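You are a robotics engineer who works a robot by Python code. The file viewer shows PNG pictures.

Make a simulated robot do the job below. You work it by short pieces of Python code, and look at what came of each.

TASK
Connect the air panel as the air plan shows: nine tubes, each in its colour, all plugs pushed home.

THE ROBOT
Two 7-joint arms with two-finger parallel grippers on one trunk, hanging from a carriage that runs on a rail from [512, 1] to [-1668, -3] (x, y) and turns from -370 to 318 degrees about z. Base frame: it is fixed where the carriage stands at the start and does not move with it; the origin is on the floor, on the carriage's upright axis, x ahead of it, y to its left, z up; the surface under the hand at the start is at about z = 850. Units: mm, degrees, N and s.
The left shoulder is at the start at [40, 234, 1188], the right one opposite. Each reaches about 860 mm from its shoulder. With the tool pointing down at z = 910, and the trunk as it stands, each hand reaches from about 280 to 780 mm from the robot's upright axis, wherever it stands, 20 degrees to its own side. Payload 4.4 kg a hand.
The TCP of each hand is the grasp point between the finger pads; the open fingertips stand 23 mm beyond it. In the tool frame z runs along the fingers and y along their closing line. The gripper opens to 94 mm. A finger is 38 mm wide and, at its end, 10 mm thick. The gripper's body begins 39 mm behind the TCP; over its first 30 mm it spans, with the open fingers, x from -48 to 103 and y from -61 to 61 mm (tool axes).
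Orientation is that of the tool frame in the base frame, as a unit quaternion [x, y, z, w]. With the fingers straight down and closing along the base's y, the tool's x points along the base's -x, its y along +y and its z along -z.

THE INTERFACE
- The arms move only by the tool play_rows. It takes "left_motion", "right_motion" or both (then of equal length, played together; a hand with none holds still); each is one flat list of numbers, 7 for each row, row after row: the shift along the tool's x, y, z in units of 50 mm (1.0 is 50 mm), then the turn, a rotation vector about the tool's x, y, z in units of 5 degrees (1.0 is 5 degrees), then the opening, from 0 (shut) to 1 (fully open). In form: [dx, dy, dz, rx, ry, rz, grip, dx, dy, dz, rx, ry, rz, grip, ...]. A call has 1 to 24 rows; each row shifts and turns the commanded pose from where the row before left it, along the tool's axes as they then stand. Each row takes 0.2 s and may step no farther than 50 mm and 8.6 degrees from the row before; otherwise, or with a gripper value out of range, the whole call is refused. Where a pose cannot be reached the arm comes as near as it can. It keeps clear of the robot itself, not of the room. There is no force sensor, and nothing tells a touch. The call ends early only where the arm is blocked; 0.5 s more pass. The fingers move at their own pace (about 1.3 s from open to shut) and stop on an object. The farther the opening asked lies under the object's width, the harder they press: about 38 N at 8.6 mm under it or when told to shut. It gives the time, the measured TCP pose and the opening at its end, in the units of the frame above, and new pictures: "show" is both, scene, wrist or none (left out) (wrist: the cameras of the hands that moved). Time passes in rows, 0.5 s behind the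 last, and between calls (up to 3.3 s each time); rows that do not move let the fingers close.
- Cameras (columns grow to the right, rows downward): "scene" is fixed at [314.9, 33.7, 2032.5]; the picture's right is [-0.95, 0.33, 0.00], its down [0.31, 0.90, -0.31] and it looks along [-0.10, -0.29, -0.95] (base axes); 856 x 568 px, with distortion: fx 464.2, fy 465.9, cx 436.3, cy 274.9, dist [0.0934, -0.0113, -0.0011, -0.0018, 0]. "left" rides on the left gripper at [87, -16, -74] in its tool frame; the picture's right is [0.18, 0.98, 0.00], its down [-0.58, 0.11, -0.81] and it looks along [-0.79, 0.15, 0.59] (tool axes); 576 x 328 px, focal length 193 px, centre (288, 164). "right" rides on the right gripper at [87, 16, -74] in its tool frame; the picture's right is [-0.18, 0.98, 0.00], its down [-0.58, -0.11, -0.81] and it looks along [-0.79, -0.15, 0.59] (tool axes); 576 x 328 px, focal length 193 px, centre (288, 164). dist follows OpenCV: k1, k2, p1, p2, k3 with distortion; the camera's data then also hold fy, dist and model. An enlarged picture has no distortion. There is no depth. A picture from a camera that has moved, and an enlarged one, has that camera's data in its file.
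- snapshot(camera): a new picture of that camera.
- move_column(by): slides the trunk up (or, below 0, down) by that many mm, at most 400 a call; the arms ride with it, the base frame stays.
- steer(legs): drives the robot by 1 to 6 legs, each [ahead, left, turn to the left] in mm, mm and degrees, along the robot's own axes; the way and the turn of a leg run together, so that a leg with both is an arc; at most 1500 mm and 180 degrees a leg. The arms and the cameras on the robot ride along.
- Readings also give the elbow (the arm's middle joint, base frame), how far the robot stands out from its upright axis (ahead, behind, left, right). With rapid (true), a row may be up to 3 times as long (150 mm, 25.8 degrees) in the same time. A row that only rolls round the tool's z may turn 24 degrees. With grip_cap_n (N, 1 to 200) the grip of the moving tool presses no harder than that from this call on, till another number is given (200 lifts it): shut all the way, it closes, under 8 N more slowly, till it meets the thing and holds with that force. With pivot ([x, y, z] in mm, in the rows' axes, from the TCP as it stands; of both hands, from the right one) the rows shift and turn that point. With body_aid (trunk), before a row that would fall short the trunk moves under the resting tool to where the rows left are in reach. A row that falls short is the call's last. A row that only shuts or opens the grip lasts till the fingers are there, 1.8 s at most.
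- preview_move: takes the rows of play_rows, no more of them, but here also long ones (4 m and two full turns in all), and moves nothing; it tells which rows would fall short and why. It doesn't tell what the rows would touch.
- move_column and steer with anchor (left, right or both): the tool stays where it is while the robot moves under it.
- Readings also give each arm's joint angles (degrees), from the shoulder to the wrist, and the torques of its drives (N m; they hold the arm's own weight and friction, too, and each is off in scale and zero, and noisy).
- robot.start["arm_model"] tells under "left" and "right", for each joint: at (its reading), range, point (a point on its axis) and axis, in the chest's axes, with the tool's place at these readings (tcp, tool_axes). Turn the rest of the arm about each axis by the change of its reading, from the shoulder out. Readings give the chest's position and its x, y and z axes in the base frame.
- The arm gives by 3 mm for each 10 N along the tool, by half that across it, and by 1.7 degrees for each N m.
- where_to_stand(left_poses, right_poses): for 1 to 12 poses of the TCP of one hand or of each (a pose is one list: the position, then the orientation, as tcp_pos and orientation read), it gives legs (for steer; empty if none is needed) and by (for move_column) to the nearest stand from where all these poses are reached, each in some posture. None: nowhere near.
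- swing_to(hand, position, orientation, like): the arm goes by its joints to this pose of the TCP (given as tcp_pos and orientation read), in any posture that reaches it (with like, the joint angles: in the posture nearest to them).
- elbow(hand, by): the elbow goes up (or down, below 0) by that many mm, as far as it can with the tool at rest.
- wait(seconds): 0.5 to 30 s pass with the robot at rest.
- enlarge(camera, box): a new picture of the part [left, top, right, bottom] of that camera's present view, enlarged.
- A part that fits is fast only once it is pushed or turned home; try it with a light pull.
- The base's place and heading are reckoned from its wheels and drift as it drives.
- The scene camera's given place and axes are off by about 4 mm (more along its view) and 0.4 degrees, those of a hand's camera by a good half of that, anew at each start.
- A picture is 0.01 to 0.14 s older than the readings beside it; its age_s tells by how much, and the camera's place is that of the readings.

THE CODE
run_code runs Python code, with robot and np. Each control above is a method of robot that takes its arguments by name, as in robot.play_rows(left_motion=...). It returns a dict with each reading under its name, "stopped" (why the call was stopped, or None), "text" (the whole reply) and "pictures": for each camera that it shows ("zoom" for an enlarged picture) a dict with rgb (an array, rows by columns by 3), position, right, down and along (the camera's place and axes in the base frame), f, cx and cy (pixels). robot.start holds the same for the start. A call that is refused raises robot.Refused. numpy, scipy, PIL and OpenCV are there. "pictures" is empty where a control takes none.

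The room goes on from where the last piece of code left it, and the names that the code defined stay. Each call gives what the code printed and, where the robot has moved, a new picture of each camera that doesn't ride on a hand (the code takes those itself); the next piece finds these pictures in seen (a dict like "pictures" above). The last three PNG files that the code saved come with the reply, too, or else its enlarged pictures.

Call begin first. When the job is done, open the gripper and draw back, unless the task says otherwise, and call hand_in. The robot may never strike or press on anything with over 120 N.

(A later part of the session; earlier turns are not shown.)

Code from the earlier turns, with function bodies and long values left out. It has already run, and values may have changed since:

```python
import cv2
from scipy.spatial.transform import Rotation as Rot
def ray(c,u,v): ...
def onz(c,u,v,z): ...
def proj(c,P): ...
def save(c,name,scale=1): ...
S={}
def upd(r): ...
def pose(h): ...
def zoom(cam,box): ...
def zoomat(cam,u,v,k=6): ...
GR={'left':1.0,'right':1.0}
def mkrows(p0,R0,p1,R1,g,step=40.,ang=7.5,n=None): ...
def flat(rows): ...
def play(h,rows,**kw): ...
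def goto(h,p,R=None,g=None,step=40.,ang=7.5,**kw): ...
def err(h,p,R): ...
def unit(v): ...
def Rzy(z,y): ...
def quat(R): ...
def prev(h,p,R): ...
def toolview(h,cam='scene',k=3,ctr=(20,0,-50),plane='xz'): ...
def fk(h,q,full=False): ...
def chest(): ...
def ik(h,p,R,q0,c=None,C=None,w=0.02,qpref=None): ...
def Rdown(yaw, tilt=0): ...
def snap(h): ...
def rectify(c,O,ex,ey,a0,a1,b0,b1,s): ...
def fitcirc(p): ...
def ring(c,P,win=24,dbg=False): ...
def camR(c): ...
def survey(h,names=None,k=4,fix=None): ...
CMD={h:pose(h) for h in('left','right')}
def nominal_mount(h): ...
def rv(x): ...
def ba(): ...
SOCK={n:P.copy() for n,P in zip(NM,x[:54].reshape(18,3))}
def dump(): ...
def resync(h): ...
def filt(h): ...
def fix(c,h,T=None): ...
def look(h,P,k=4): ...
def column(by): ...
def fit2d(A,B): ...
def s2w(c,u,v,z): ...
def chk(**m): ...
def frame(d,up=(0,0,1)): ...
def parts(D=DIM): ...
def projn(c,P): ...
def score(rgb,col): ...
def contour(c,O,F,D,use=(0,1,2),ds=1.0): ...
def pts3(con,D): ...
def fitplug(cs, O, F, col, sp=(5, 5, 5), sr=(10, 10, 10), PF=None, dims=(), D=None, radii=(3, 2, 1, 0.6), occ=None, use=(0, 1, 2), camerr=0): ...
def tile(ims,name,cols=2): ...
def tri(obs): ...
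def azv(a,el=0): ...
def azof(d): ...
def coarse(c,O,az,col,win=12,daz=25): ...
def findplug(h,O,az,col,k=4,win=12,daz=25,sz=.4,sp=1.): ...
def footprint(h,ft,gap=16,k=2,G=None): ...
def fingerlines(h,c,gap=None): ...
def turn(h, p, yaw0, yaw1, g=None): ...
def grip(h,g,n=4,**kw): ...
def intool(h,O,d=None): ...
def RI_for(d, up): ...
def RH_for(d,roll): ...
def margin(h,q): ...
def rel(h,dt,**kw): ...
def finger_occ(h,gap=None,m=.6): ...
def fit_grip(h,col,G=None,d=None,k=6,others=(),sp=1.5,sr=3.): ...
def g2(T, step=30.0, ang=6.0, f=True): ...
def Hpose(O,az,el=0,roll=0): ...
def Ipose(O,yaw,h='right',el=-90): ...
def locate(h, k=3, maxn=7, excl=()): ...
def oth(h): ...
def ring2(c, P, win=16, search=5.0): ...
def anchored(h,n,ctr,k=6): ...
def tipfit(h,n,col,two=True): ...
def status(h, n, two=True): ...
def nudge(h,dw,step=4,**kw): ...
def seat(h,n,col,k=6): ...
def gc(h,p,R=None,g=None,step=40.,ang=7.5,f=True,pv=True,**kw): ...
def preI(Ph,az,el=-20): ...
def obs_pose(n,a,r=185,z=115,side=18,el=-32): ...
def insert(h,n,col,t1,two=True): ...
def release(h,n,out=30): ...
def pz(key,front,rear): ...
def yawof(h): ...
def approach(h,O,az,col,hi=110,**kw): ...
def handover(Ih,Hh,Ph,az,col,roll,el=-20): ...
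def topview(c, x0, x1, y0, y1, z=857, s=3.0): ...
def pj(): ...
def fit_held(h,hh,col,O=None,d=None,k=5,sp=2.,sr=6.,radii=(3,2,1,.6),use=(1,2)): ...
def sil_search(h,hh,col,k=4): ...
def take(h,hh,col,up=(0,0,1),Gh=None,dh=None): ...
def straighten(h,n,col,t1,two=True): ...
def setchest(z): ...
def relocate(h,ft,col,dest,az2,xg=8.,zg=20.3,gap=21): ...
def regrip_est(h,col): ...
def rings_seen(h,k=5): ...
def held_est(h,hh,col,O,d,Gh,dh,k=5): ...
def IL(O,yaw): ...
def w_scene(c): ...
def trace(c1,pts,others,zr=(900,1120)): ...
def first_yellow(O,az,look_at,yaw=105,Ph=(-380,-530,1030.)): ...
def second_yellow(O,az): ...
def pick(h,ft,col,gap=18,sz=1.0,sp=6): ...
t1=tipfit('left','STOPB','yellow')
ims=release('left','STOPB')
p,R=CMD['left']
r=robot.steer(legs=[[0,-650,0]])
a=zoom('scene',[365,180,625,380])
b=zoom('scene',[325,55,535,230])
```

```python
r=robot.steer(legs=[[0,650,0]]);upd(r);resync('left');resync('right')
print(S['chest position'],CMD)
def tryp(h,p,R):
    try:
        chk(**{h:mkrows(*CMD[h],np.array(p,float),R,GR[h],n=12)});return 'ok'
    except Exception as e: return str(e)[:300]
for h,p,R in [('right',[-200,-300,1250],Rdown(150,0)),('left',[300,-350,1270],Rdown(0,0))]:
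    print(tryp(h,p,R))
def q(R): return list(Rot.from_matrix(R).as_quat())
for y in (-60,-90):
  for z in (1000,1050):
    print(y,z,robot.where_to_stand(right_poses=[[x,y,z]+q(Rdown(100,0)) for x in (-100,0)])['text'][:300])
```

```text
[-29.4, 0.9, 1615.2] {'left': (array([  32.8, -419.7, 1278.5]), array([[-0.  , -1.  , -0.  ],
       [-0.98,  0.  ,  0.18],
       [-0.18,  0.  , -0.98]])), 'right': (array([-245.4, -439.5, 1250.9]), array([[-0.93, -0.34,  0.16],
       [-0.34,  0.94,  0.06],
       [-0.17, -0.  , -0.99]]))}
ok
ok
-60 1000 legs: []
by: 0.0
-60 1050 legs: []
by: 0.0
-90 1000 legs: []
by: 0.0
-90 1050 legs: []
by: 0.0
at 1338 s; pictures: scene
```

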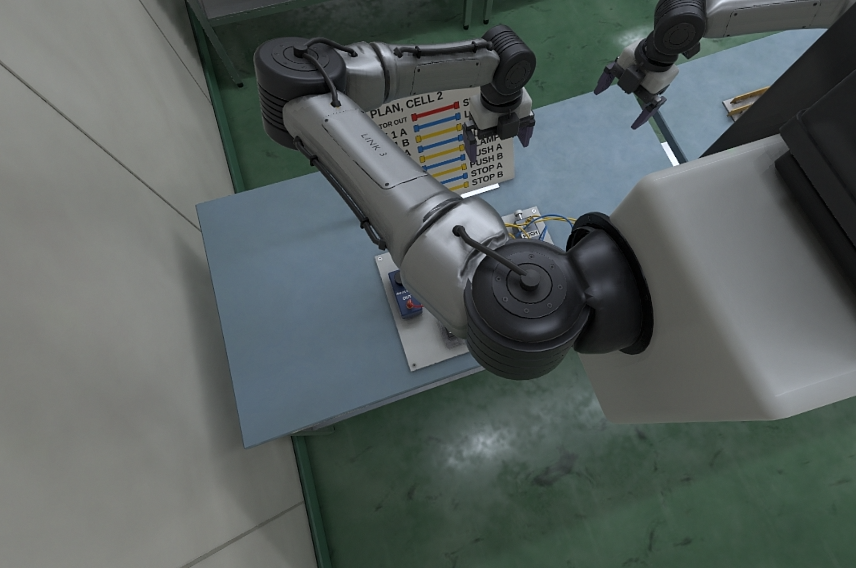

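```python
gc('right',[-350,-400,1180],Rdown(180,5))
gc('right',[-370,-230,1080],Rdown(150,10))
gc('right',[-290,-60,1020],Rdown(125,15))
gc('right',[-130,-45,990],Rdown(100,20))
print(S['right_joint angles'],S['right_elbow'],S['chest position'])
def lab(c,t):
    im=np.ascontiguousarray(c['rgb'].astype(np.uint8)).copy();cv2.putText(im,t,(5,22),0,.8,(255,255,255),2);return im
def shot(h,n):
    c=look(h,SOCK[n]+[0,0,8],6);im=lab(c,n);u,v=projn(c,SOCK[n][None])[0];cv2.drawMarker(im,(int(u),int(v)-40),(255,255,255),cv2.MARKER_TRIANGLE_DOWN,8);return c,im
V1={n:shot('right',n) for n in ['V4B','V4A','V3B','V3A','PUSHA']}
tile([V1[n][1] for n in V1]+[snap('right')],'a.png')
```

```text
[-14.4, 31.1, -78.6, 101.9, -30.2, -64.3, 81.2] [-432.1, 43.0, 1289.5] [-30.0, -0.7, 1615.4]
at 1344 s; pictures: scene, a.png
```

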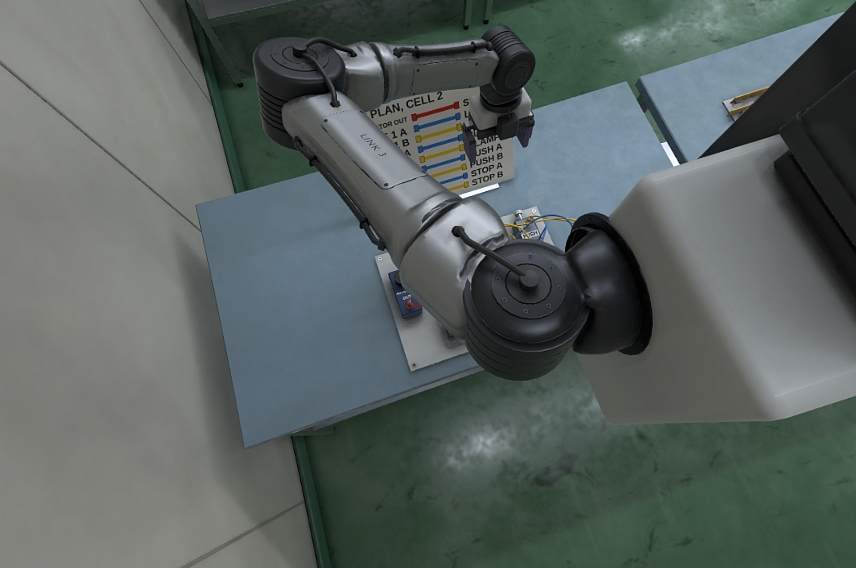

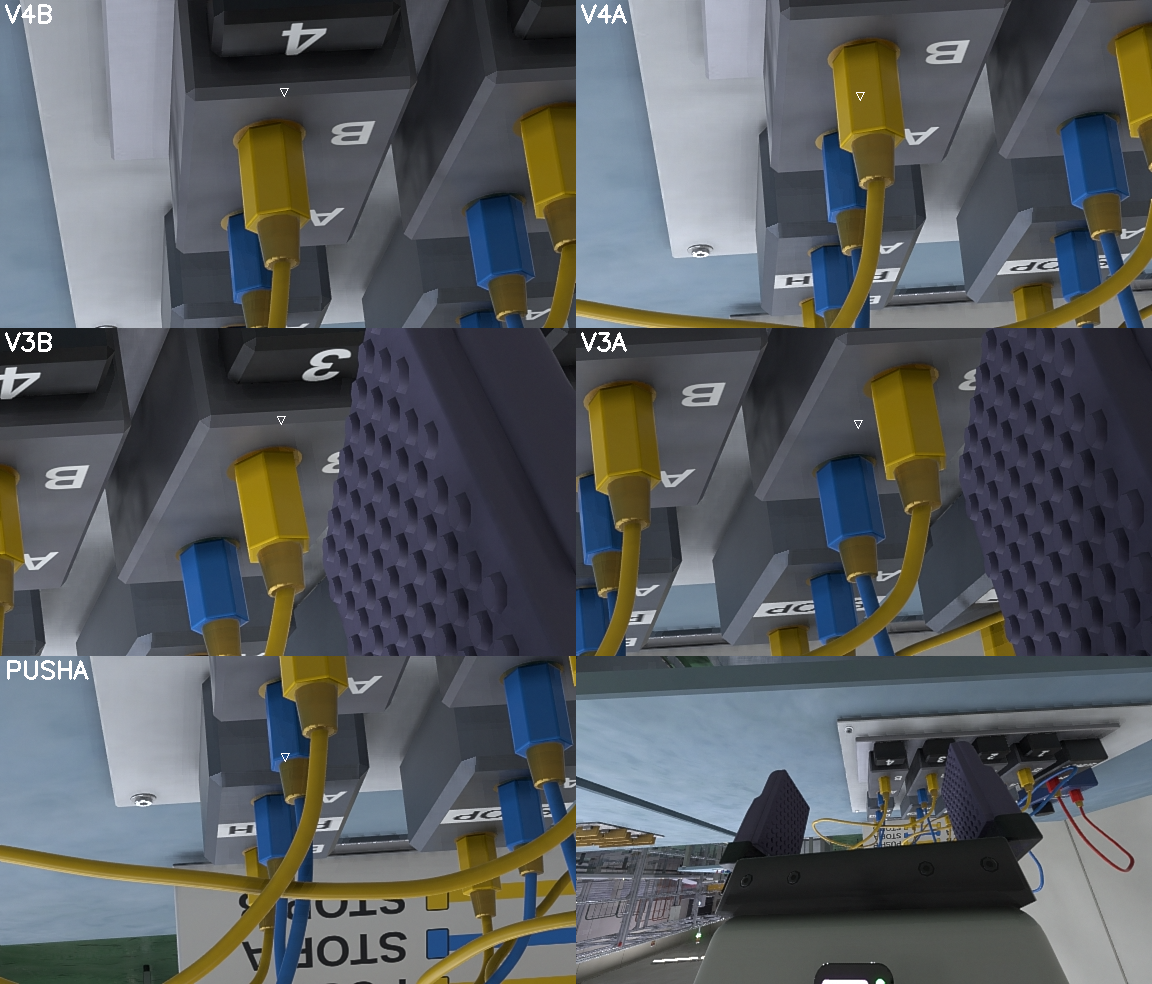

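```python
def vis(h,n):
    c=fix(dict(f=193.2,cx=288.,cy=164.),h);C=c['position'];s=SOCK[n]
    u=unit(np.cross(s-C,[0,0,1]));P=np.array([s+k*u+[0,0,z] for k in(-9,0,9) for z in(0,5)])
    if finger_occ(h,m=3)(c,P).any(): return False
    uv=proj(c,s)
    if not(25<uv[0]<551 and 15<uv[1]<313): return False
    for m,o in SOCK.items():
        if m==n: continue
        for t in np.linspace(0,1,300):
            Q=P+(C-P)*t
            if ((np.hypot(*(Q[:,:2]-o[:2]).T)<8)&(Q[:,2]<o[2]+34)).any(): return False
    return True
CR={}
def crop(h,n):
    c=look(h,SOCK[n]+[0,0,8],6);C=c['position'];s=SOCK[n]+[0,0,8]
    w=unit(s-C);u=unit(np.cross(w,[0,0,1]));v=np.cross(w,u)   # right, down
    g=np.linspace(-1,1,288)*22;P=s+g[None,:,None]*u+g[:,None,None]*v
    uv=projn(c,P.reshape(-1,3)).reshape(288,288,2).astype(np.float32)
    im=cv2.remap(c['rgb'].astype(np.uint8),uv[...,0],uv[...,1],cv2.INTER_CUBIC);im=np.clip(im*1.35,0,255).astype(np.uint8)
    d=np.linalg.norm(s-C);cv2.putText(im,'%s d%.0f el%.0f'%(n,d,np.degrees(np.arcsin(-w[2]))),(4,18),0,.55,(255,255,255),2)
    CR.setdefault(n,[]).append((d,im,c));return im
def sheet(ims,name,cols=4):
    ims=list(ims)
    while len(ims)%cols: ims.append(np.zeros_like(ims[0]))
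    save(np.vstack([np.hstack(ims[i:i+cols]) for i in range(0,len(ims),cols)]),name)
def sweep(h):
    c=fix(dict(f=193.2,cx=288.,cy=164.),h);o=[]
    for n in SOCK:
        d=np.linalg.norm(SOCK[n]-c['position'])
        if (n not in CR or d<min(k[0] for k in CR[n])-15) and vis(h,n): crop(h,n);o.append(n)
    print(o)
sweep('right')
for x in (-70,-5,60):
    gc('right',[x,-45,990],Rdown(100,20));sweep('right')
sheet([min(CR[n],key=lambda k:k[0])[1] for n in CR],'a.png')
print([n for n in SOCK if n not in CR])
```

```text
['REG', 'SUP', 'V1B', 'V3A', 'V4B', 'STOPB']
['REG', 'V2A', 'V3B', 'LIFTB']
['V2B', 'CLAMPB', 'LIFTA', 'STOPA', 'PUSHA']
['V1B', 'CLAMPA']
['V1A', 'V4A', 'PUSHB']
at 1347 s; pictures: scene, a.png
```

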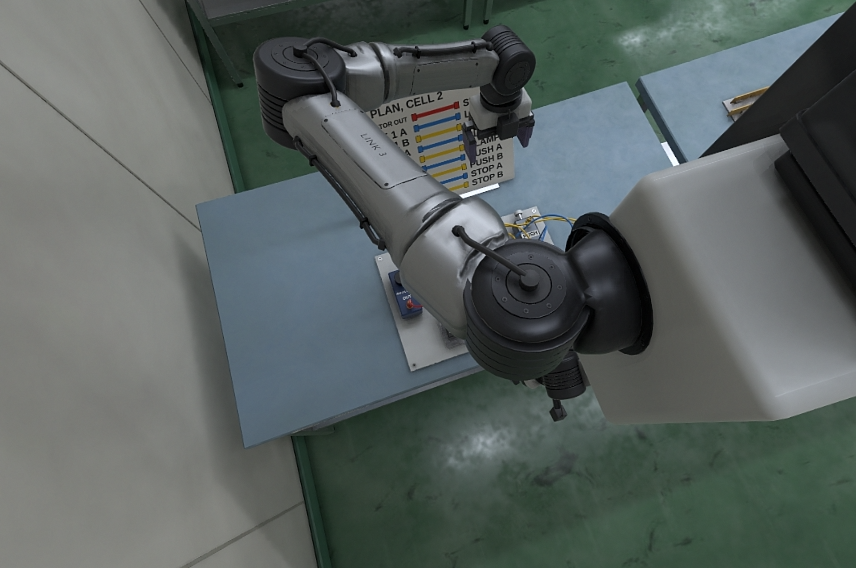

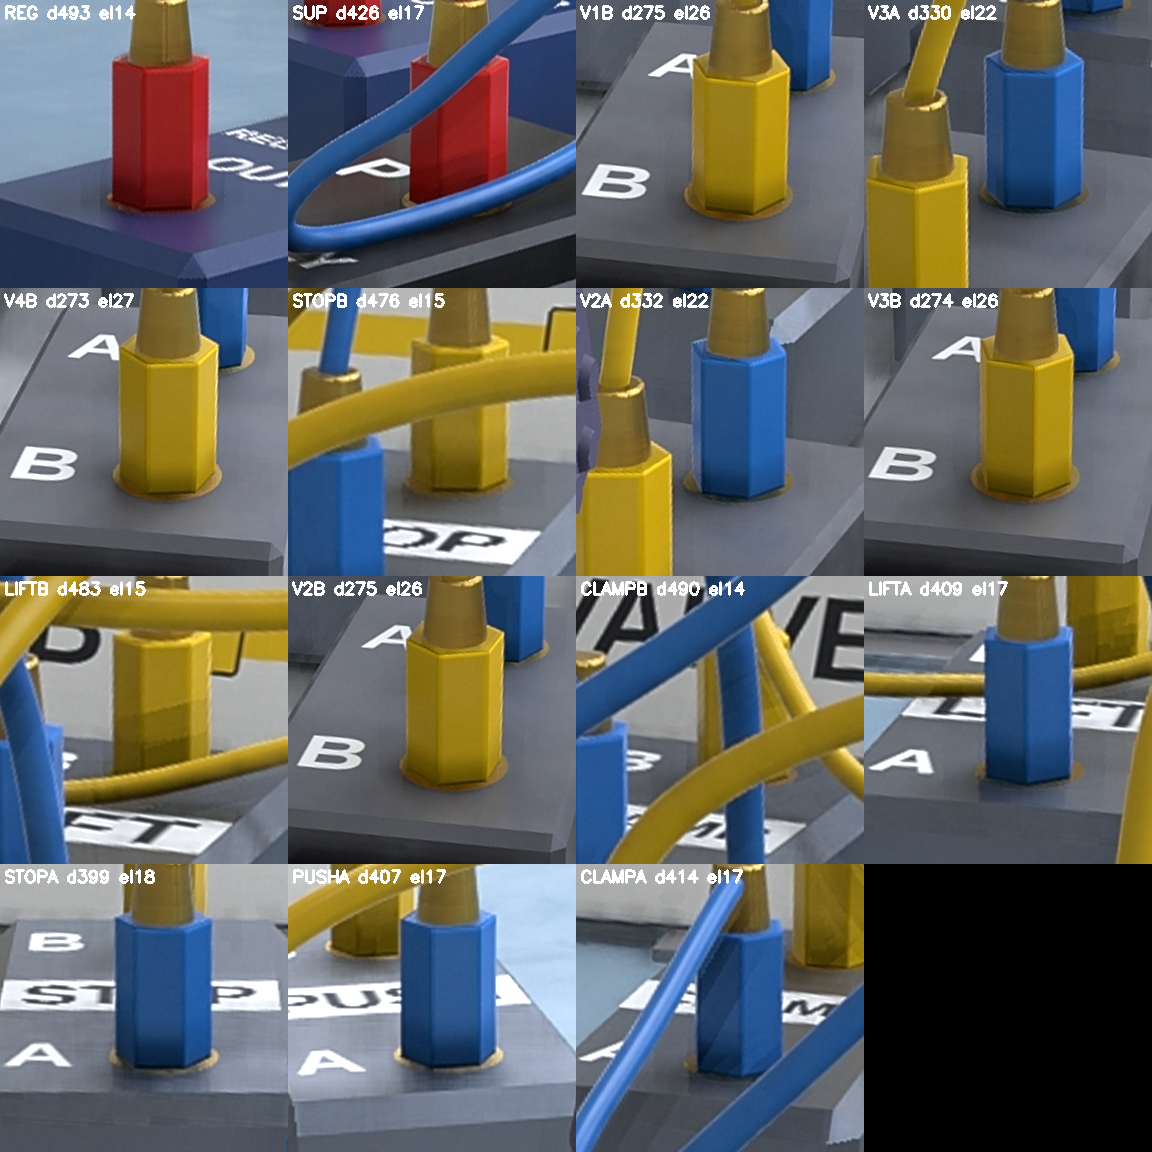

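```python
EX=[]
for p in ([125,-35,1010],):
    gc('right',p,Rdown(100,20))
    for n in ['V1A','SUP','CLAMPA','CLAMPB','LIFTB']:
        if vis('right',n): EX.append(crop('right',n))
gc('right',[-40,-45,1000],Rdown(100,20))
for n in ['V1A','V4A','PUSHB','LIFTB','CLAMPB']:
    if vis('right',n): EX.append(crop('right',n))
gc('right',[-200,-45,1000],Rdown(115,20))
for n in ['V4A','PUSHB']:
    if vis('right',n): EX.append(crop('right',n))
gc('right',[-320,-100,1020],Rdown(135,20))
for n in ['V4A','PUSHB']:
    if vis('right',n): EX.append(crop('right',n))
gc('right',[-380,-260,1040],Rdown(160,20))
gc('right',[-320,-440,1030],Rdown(200,25))
for n in ['V4A','PUSHB','STOPB','LIFTB','CLAMPB']:
    if vis('right',n): EX.append(crop('right',n))
sheet(EX,'a.png')
```

```text
at 1356 s; pictures: scene, a.png
```

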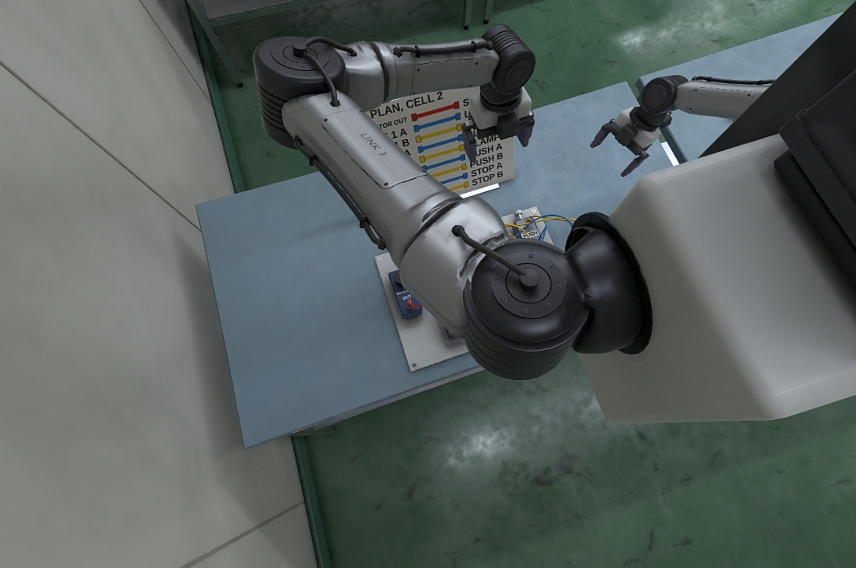

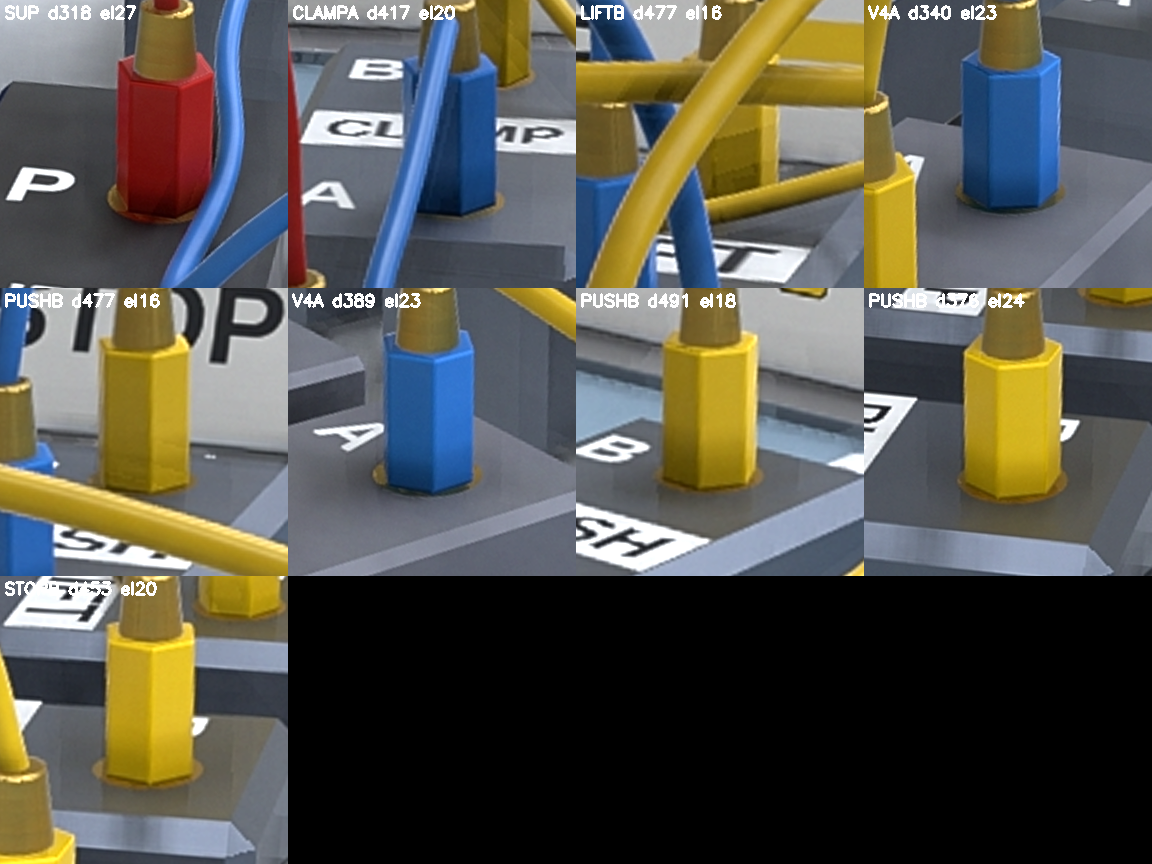

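```python
gc('right',[-330,-420,1200],Rdown(190,10))
gc('left',[230,-420,1260],Rdown(-50,10))
gc('left',[380,-410,1170],Rdown(-20,15))
gc('left',[360,-425,1030],Rdown(-20,22))
EX=[]
for n in ['V1A','LIFTB','CLAMPB','CLAMPA','LIFTA','REG']:
    print(n,vis('left',n));EX.append(crop('left',n))
sheet(EX,'a.png',3)
a=look('left',[150,-345,930],3.5);save(cv2.resize(np.ascontiguousarray(a['rgb'][::-1,::-1]).astype(np.uint8),None,fx=2,fy=2,interpolation=cv2.INTER_CUBIC),'b.png')
```

```text
V1A False
LIFTB False
CLAMPB True
CLAMPA True
LIFTA True
REG False
at 1363 s; pictures: scene, a.png, b.png
```

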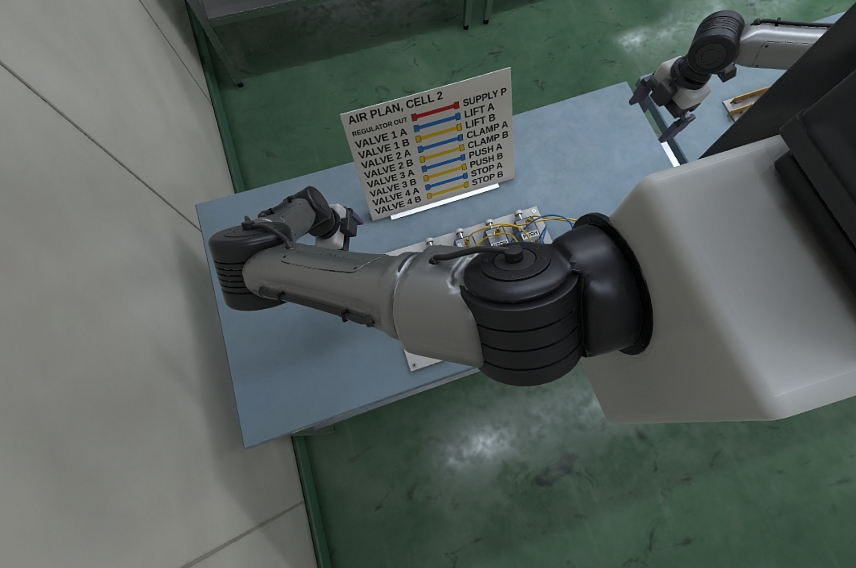

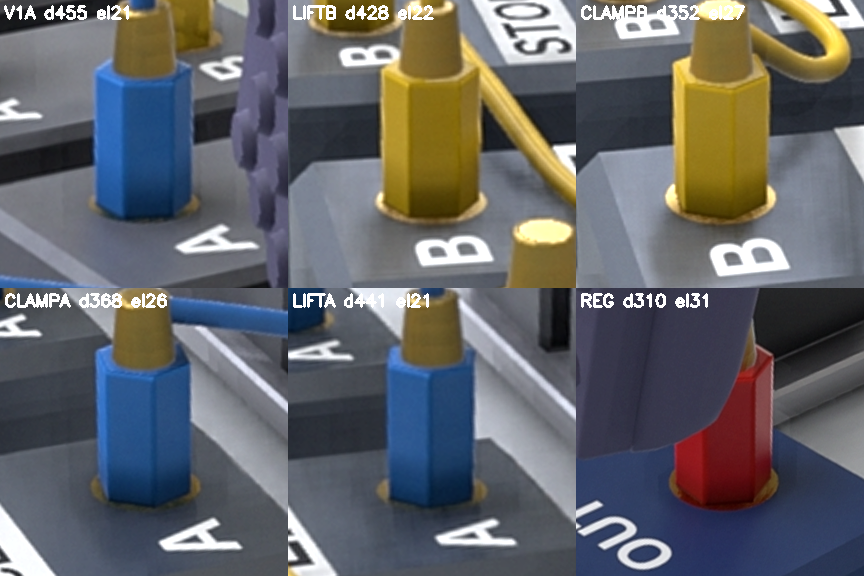

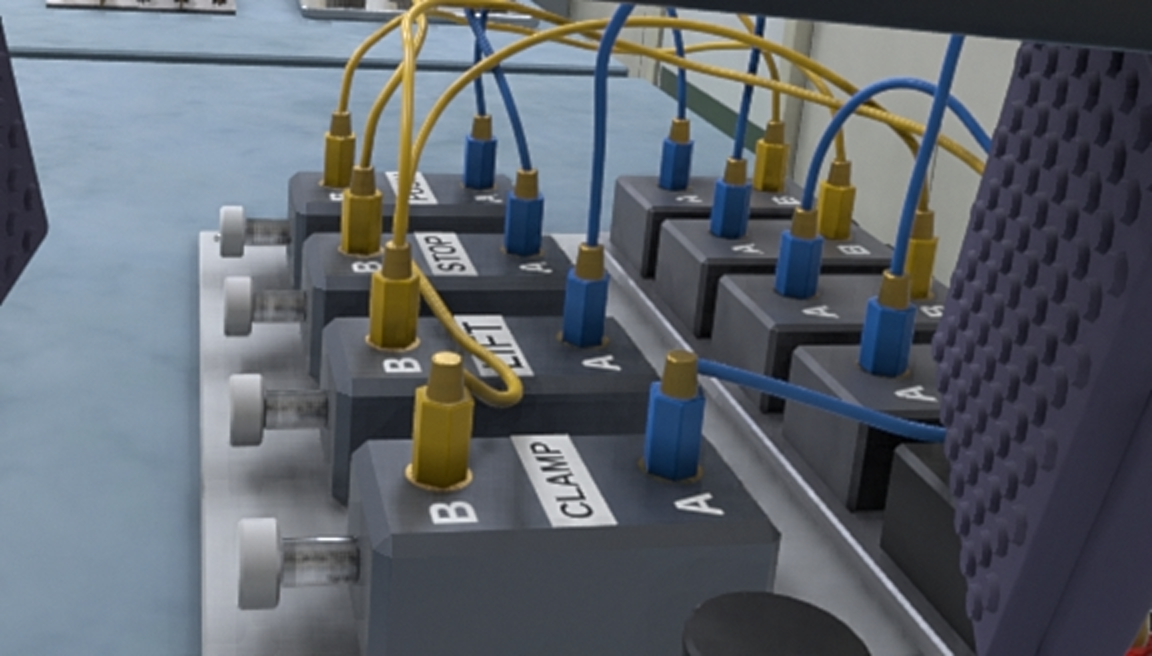

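```python
def upr(c,P,half=40,N=560):
    C=c['position'];s=np.array(P,float);w=unit(s-C);u=unit(np.cross(w,[0,0,1]));v=np.cross(w,u)
    g=np.linspace(-1,1,N)*half;Q=s+g[None,:,None]*u+g[:,None,None]*v
    uv=projn(c,Q.reshape(-1,3)).reshape(N,N,2).astype(np.float32)
    return np.clip(cv2.remap(c['rgb'].astype(np.uint8),uv[...,0],uv[...,1],cv2.INTER_CUBIC)*1.25,0,255).astype(np.uint8)
gc('left',[255,-415,990],Rdown(-25,22))
o=[];KV=[]
for n in('CLAMPB','CLAMPA'):
    P=SOCK[n]+[0,0,25];c=look('left',P,5);o.append(upr(c,P,30))
KV.append(look('left',[130,-330,920],2.2))
gc('left',[170,-440,1010],Rdown(-80,5))
for n in('CLAMPB','CLAMPA'):
    P=SOCK[n]+[0,0,25];c=look('left',P,4);o.append(upr(c,P,30))
KV.append(look('left',[130,-330,920],2.2))
sheet(o,'a.png',2);tile([k['rgb'][::-1,::-1] for k in KV],'b.png')
```

```text
at 1366 s; pictures: scene, a.png, b.png
```

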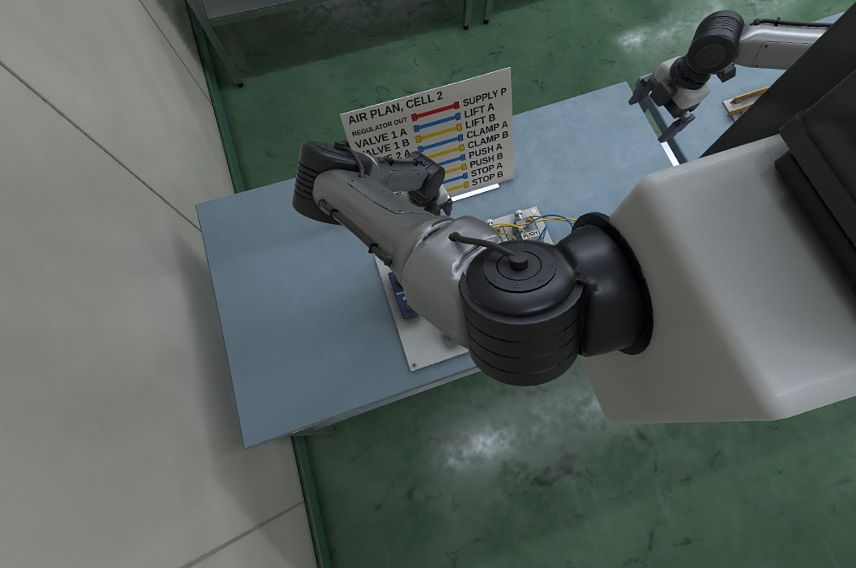

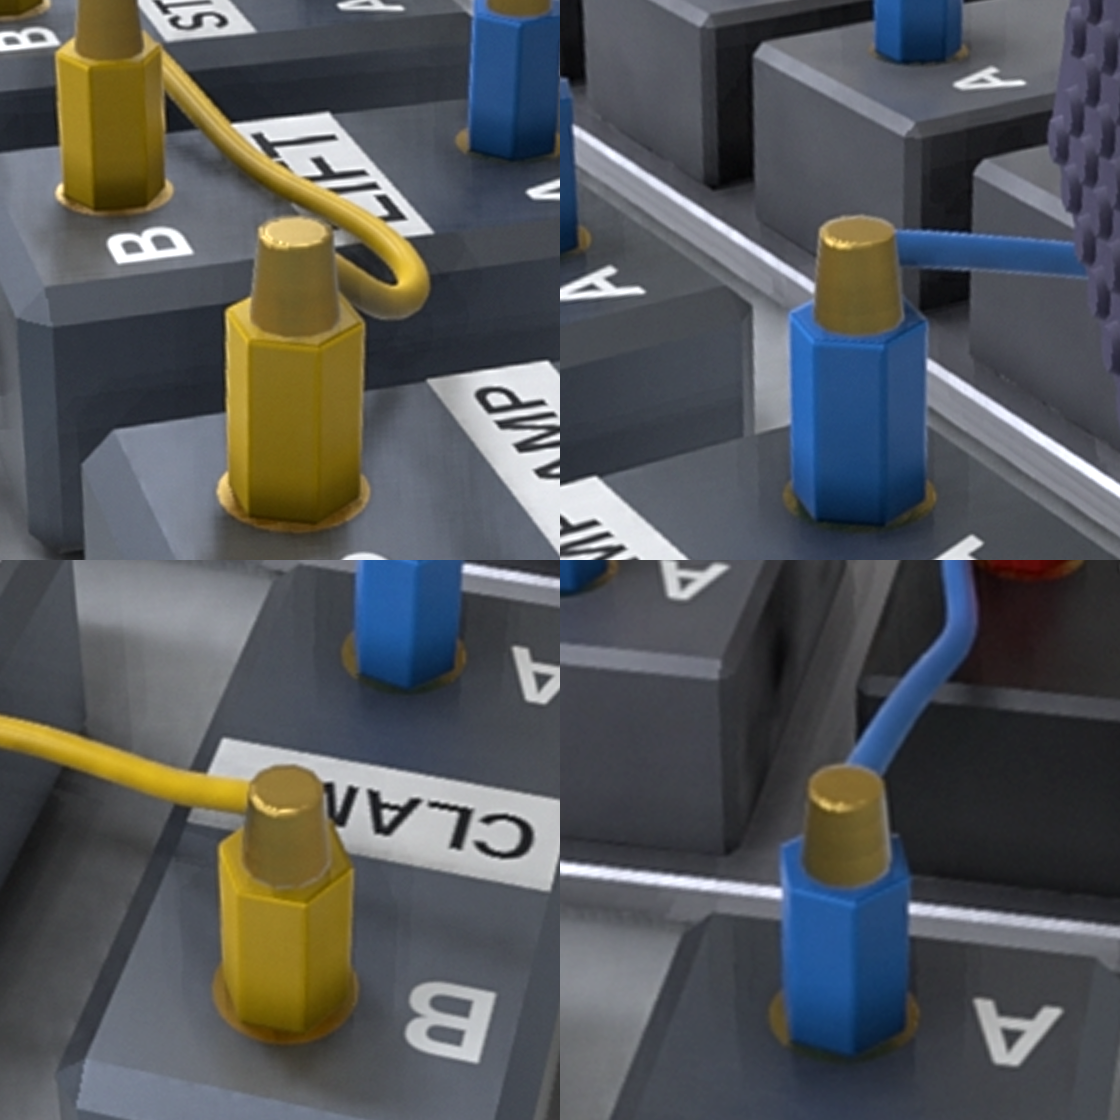

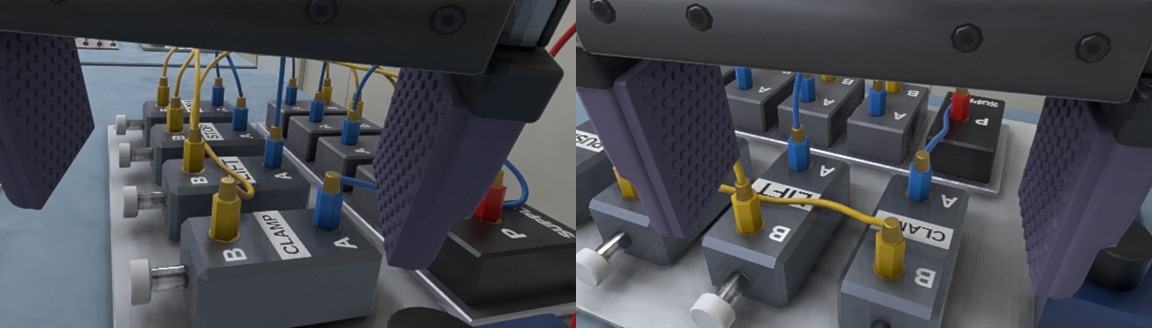

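```python
gc('left',[175,-445,1130],CMD['left'][1],step=25)
gc('left',[190,-420,1270],Rdown(-60,5),g=1)
gc('right',[-300,-420,1260],Rdown(190,10),g=1)
r=robot.steer(legs=[[0,-700,0]]);upd(r);resync('left');resync('right')
robot.wait(seconds=3)
f=snap('scene')['rgb'].astype(np.uint8);s0=robot.start['pictures']['scene']['rgb'].astype(np.uint8)
save(np.hstack([s0,f]),'a.png')
a=zoom('scene',[365,180,625,380]);save(a['rgb'],'b.png')
print(S['left_tcp_pos'],S['right_tcp_pos'],S['left_finger_gap'],S['right_finger_gap'])
```

```text
[-511.0, -420.1, 1269.4] [-996.8, -421.5, 1260.1] 93.8 93.7
at 1376 s; pictures: scene, a.png, b.png
```

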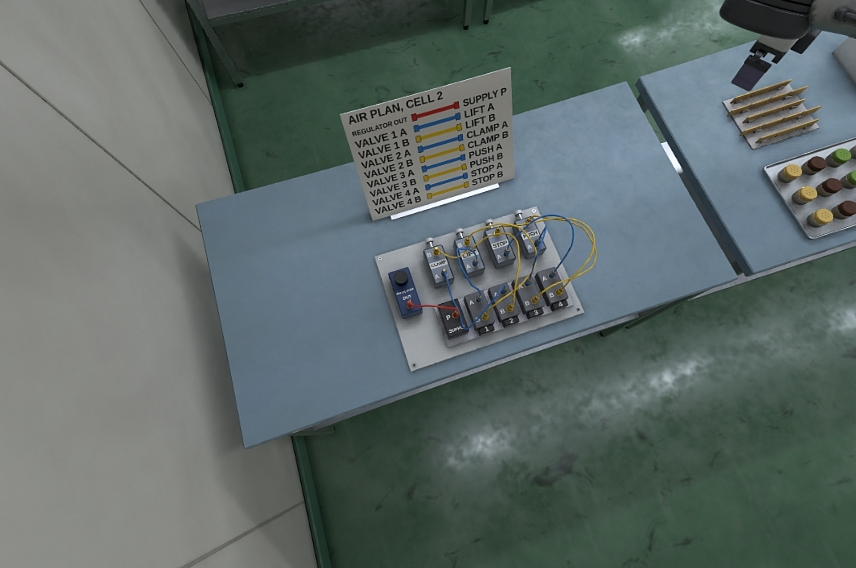

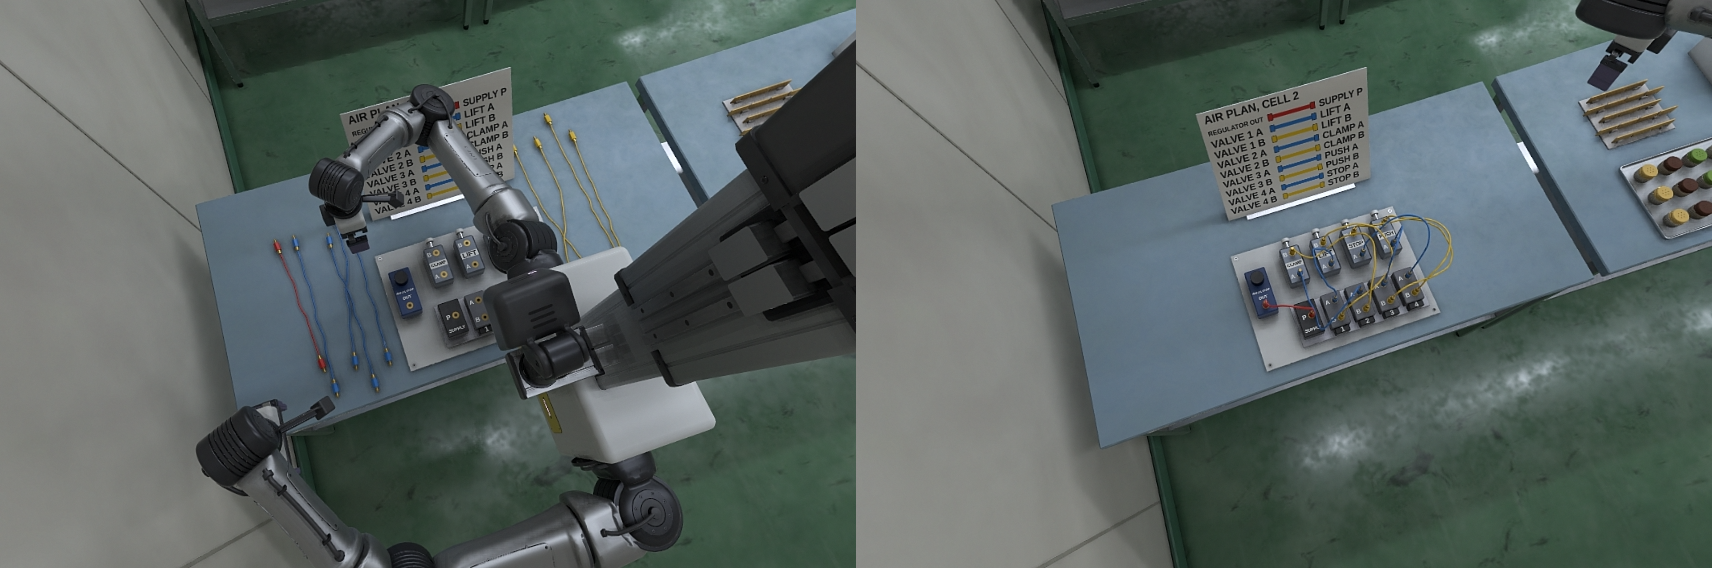

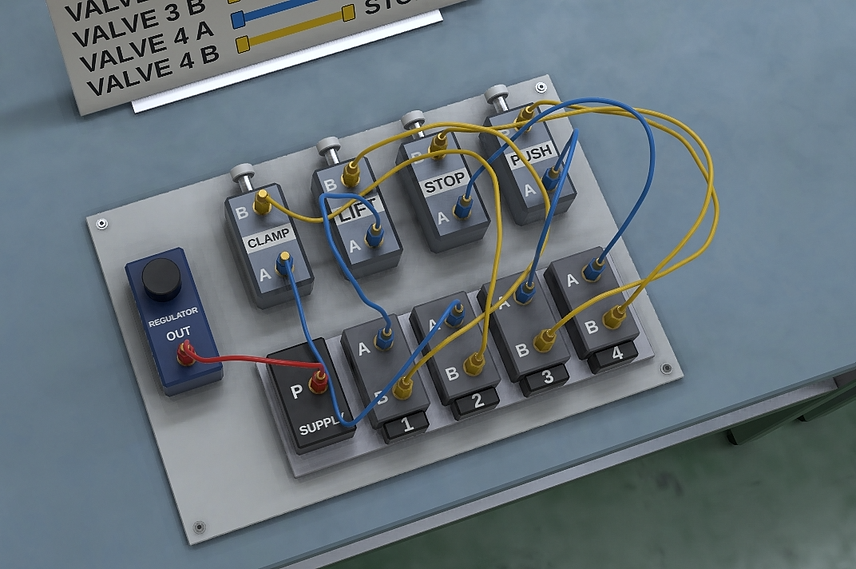

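Request:
hand_in()

```text
Handed in.
```

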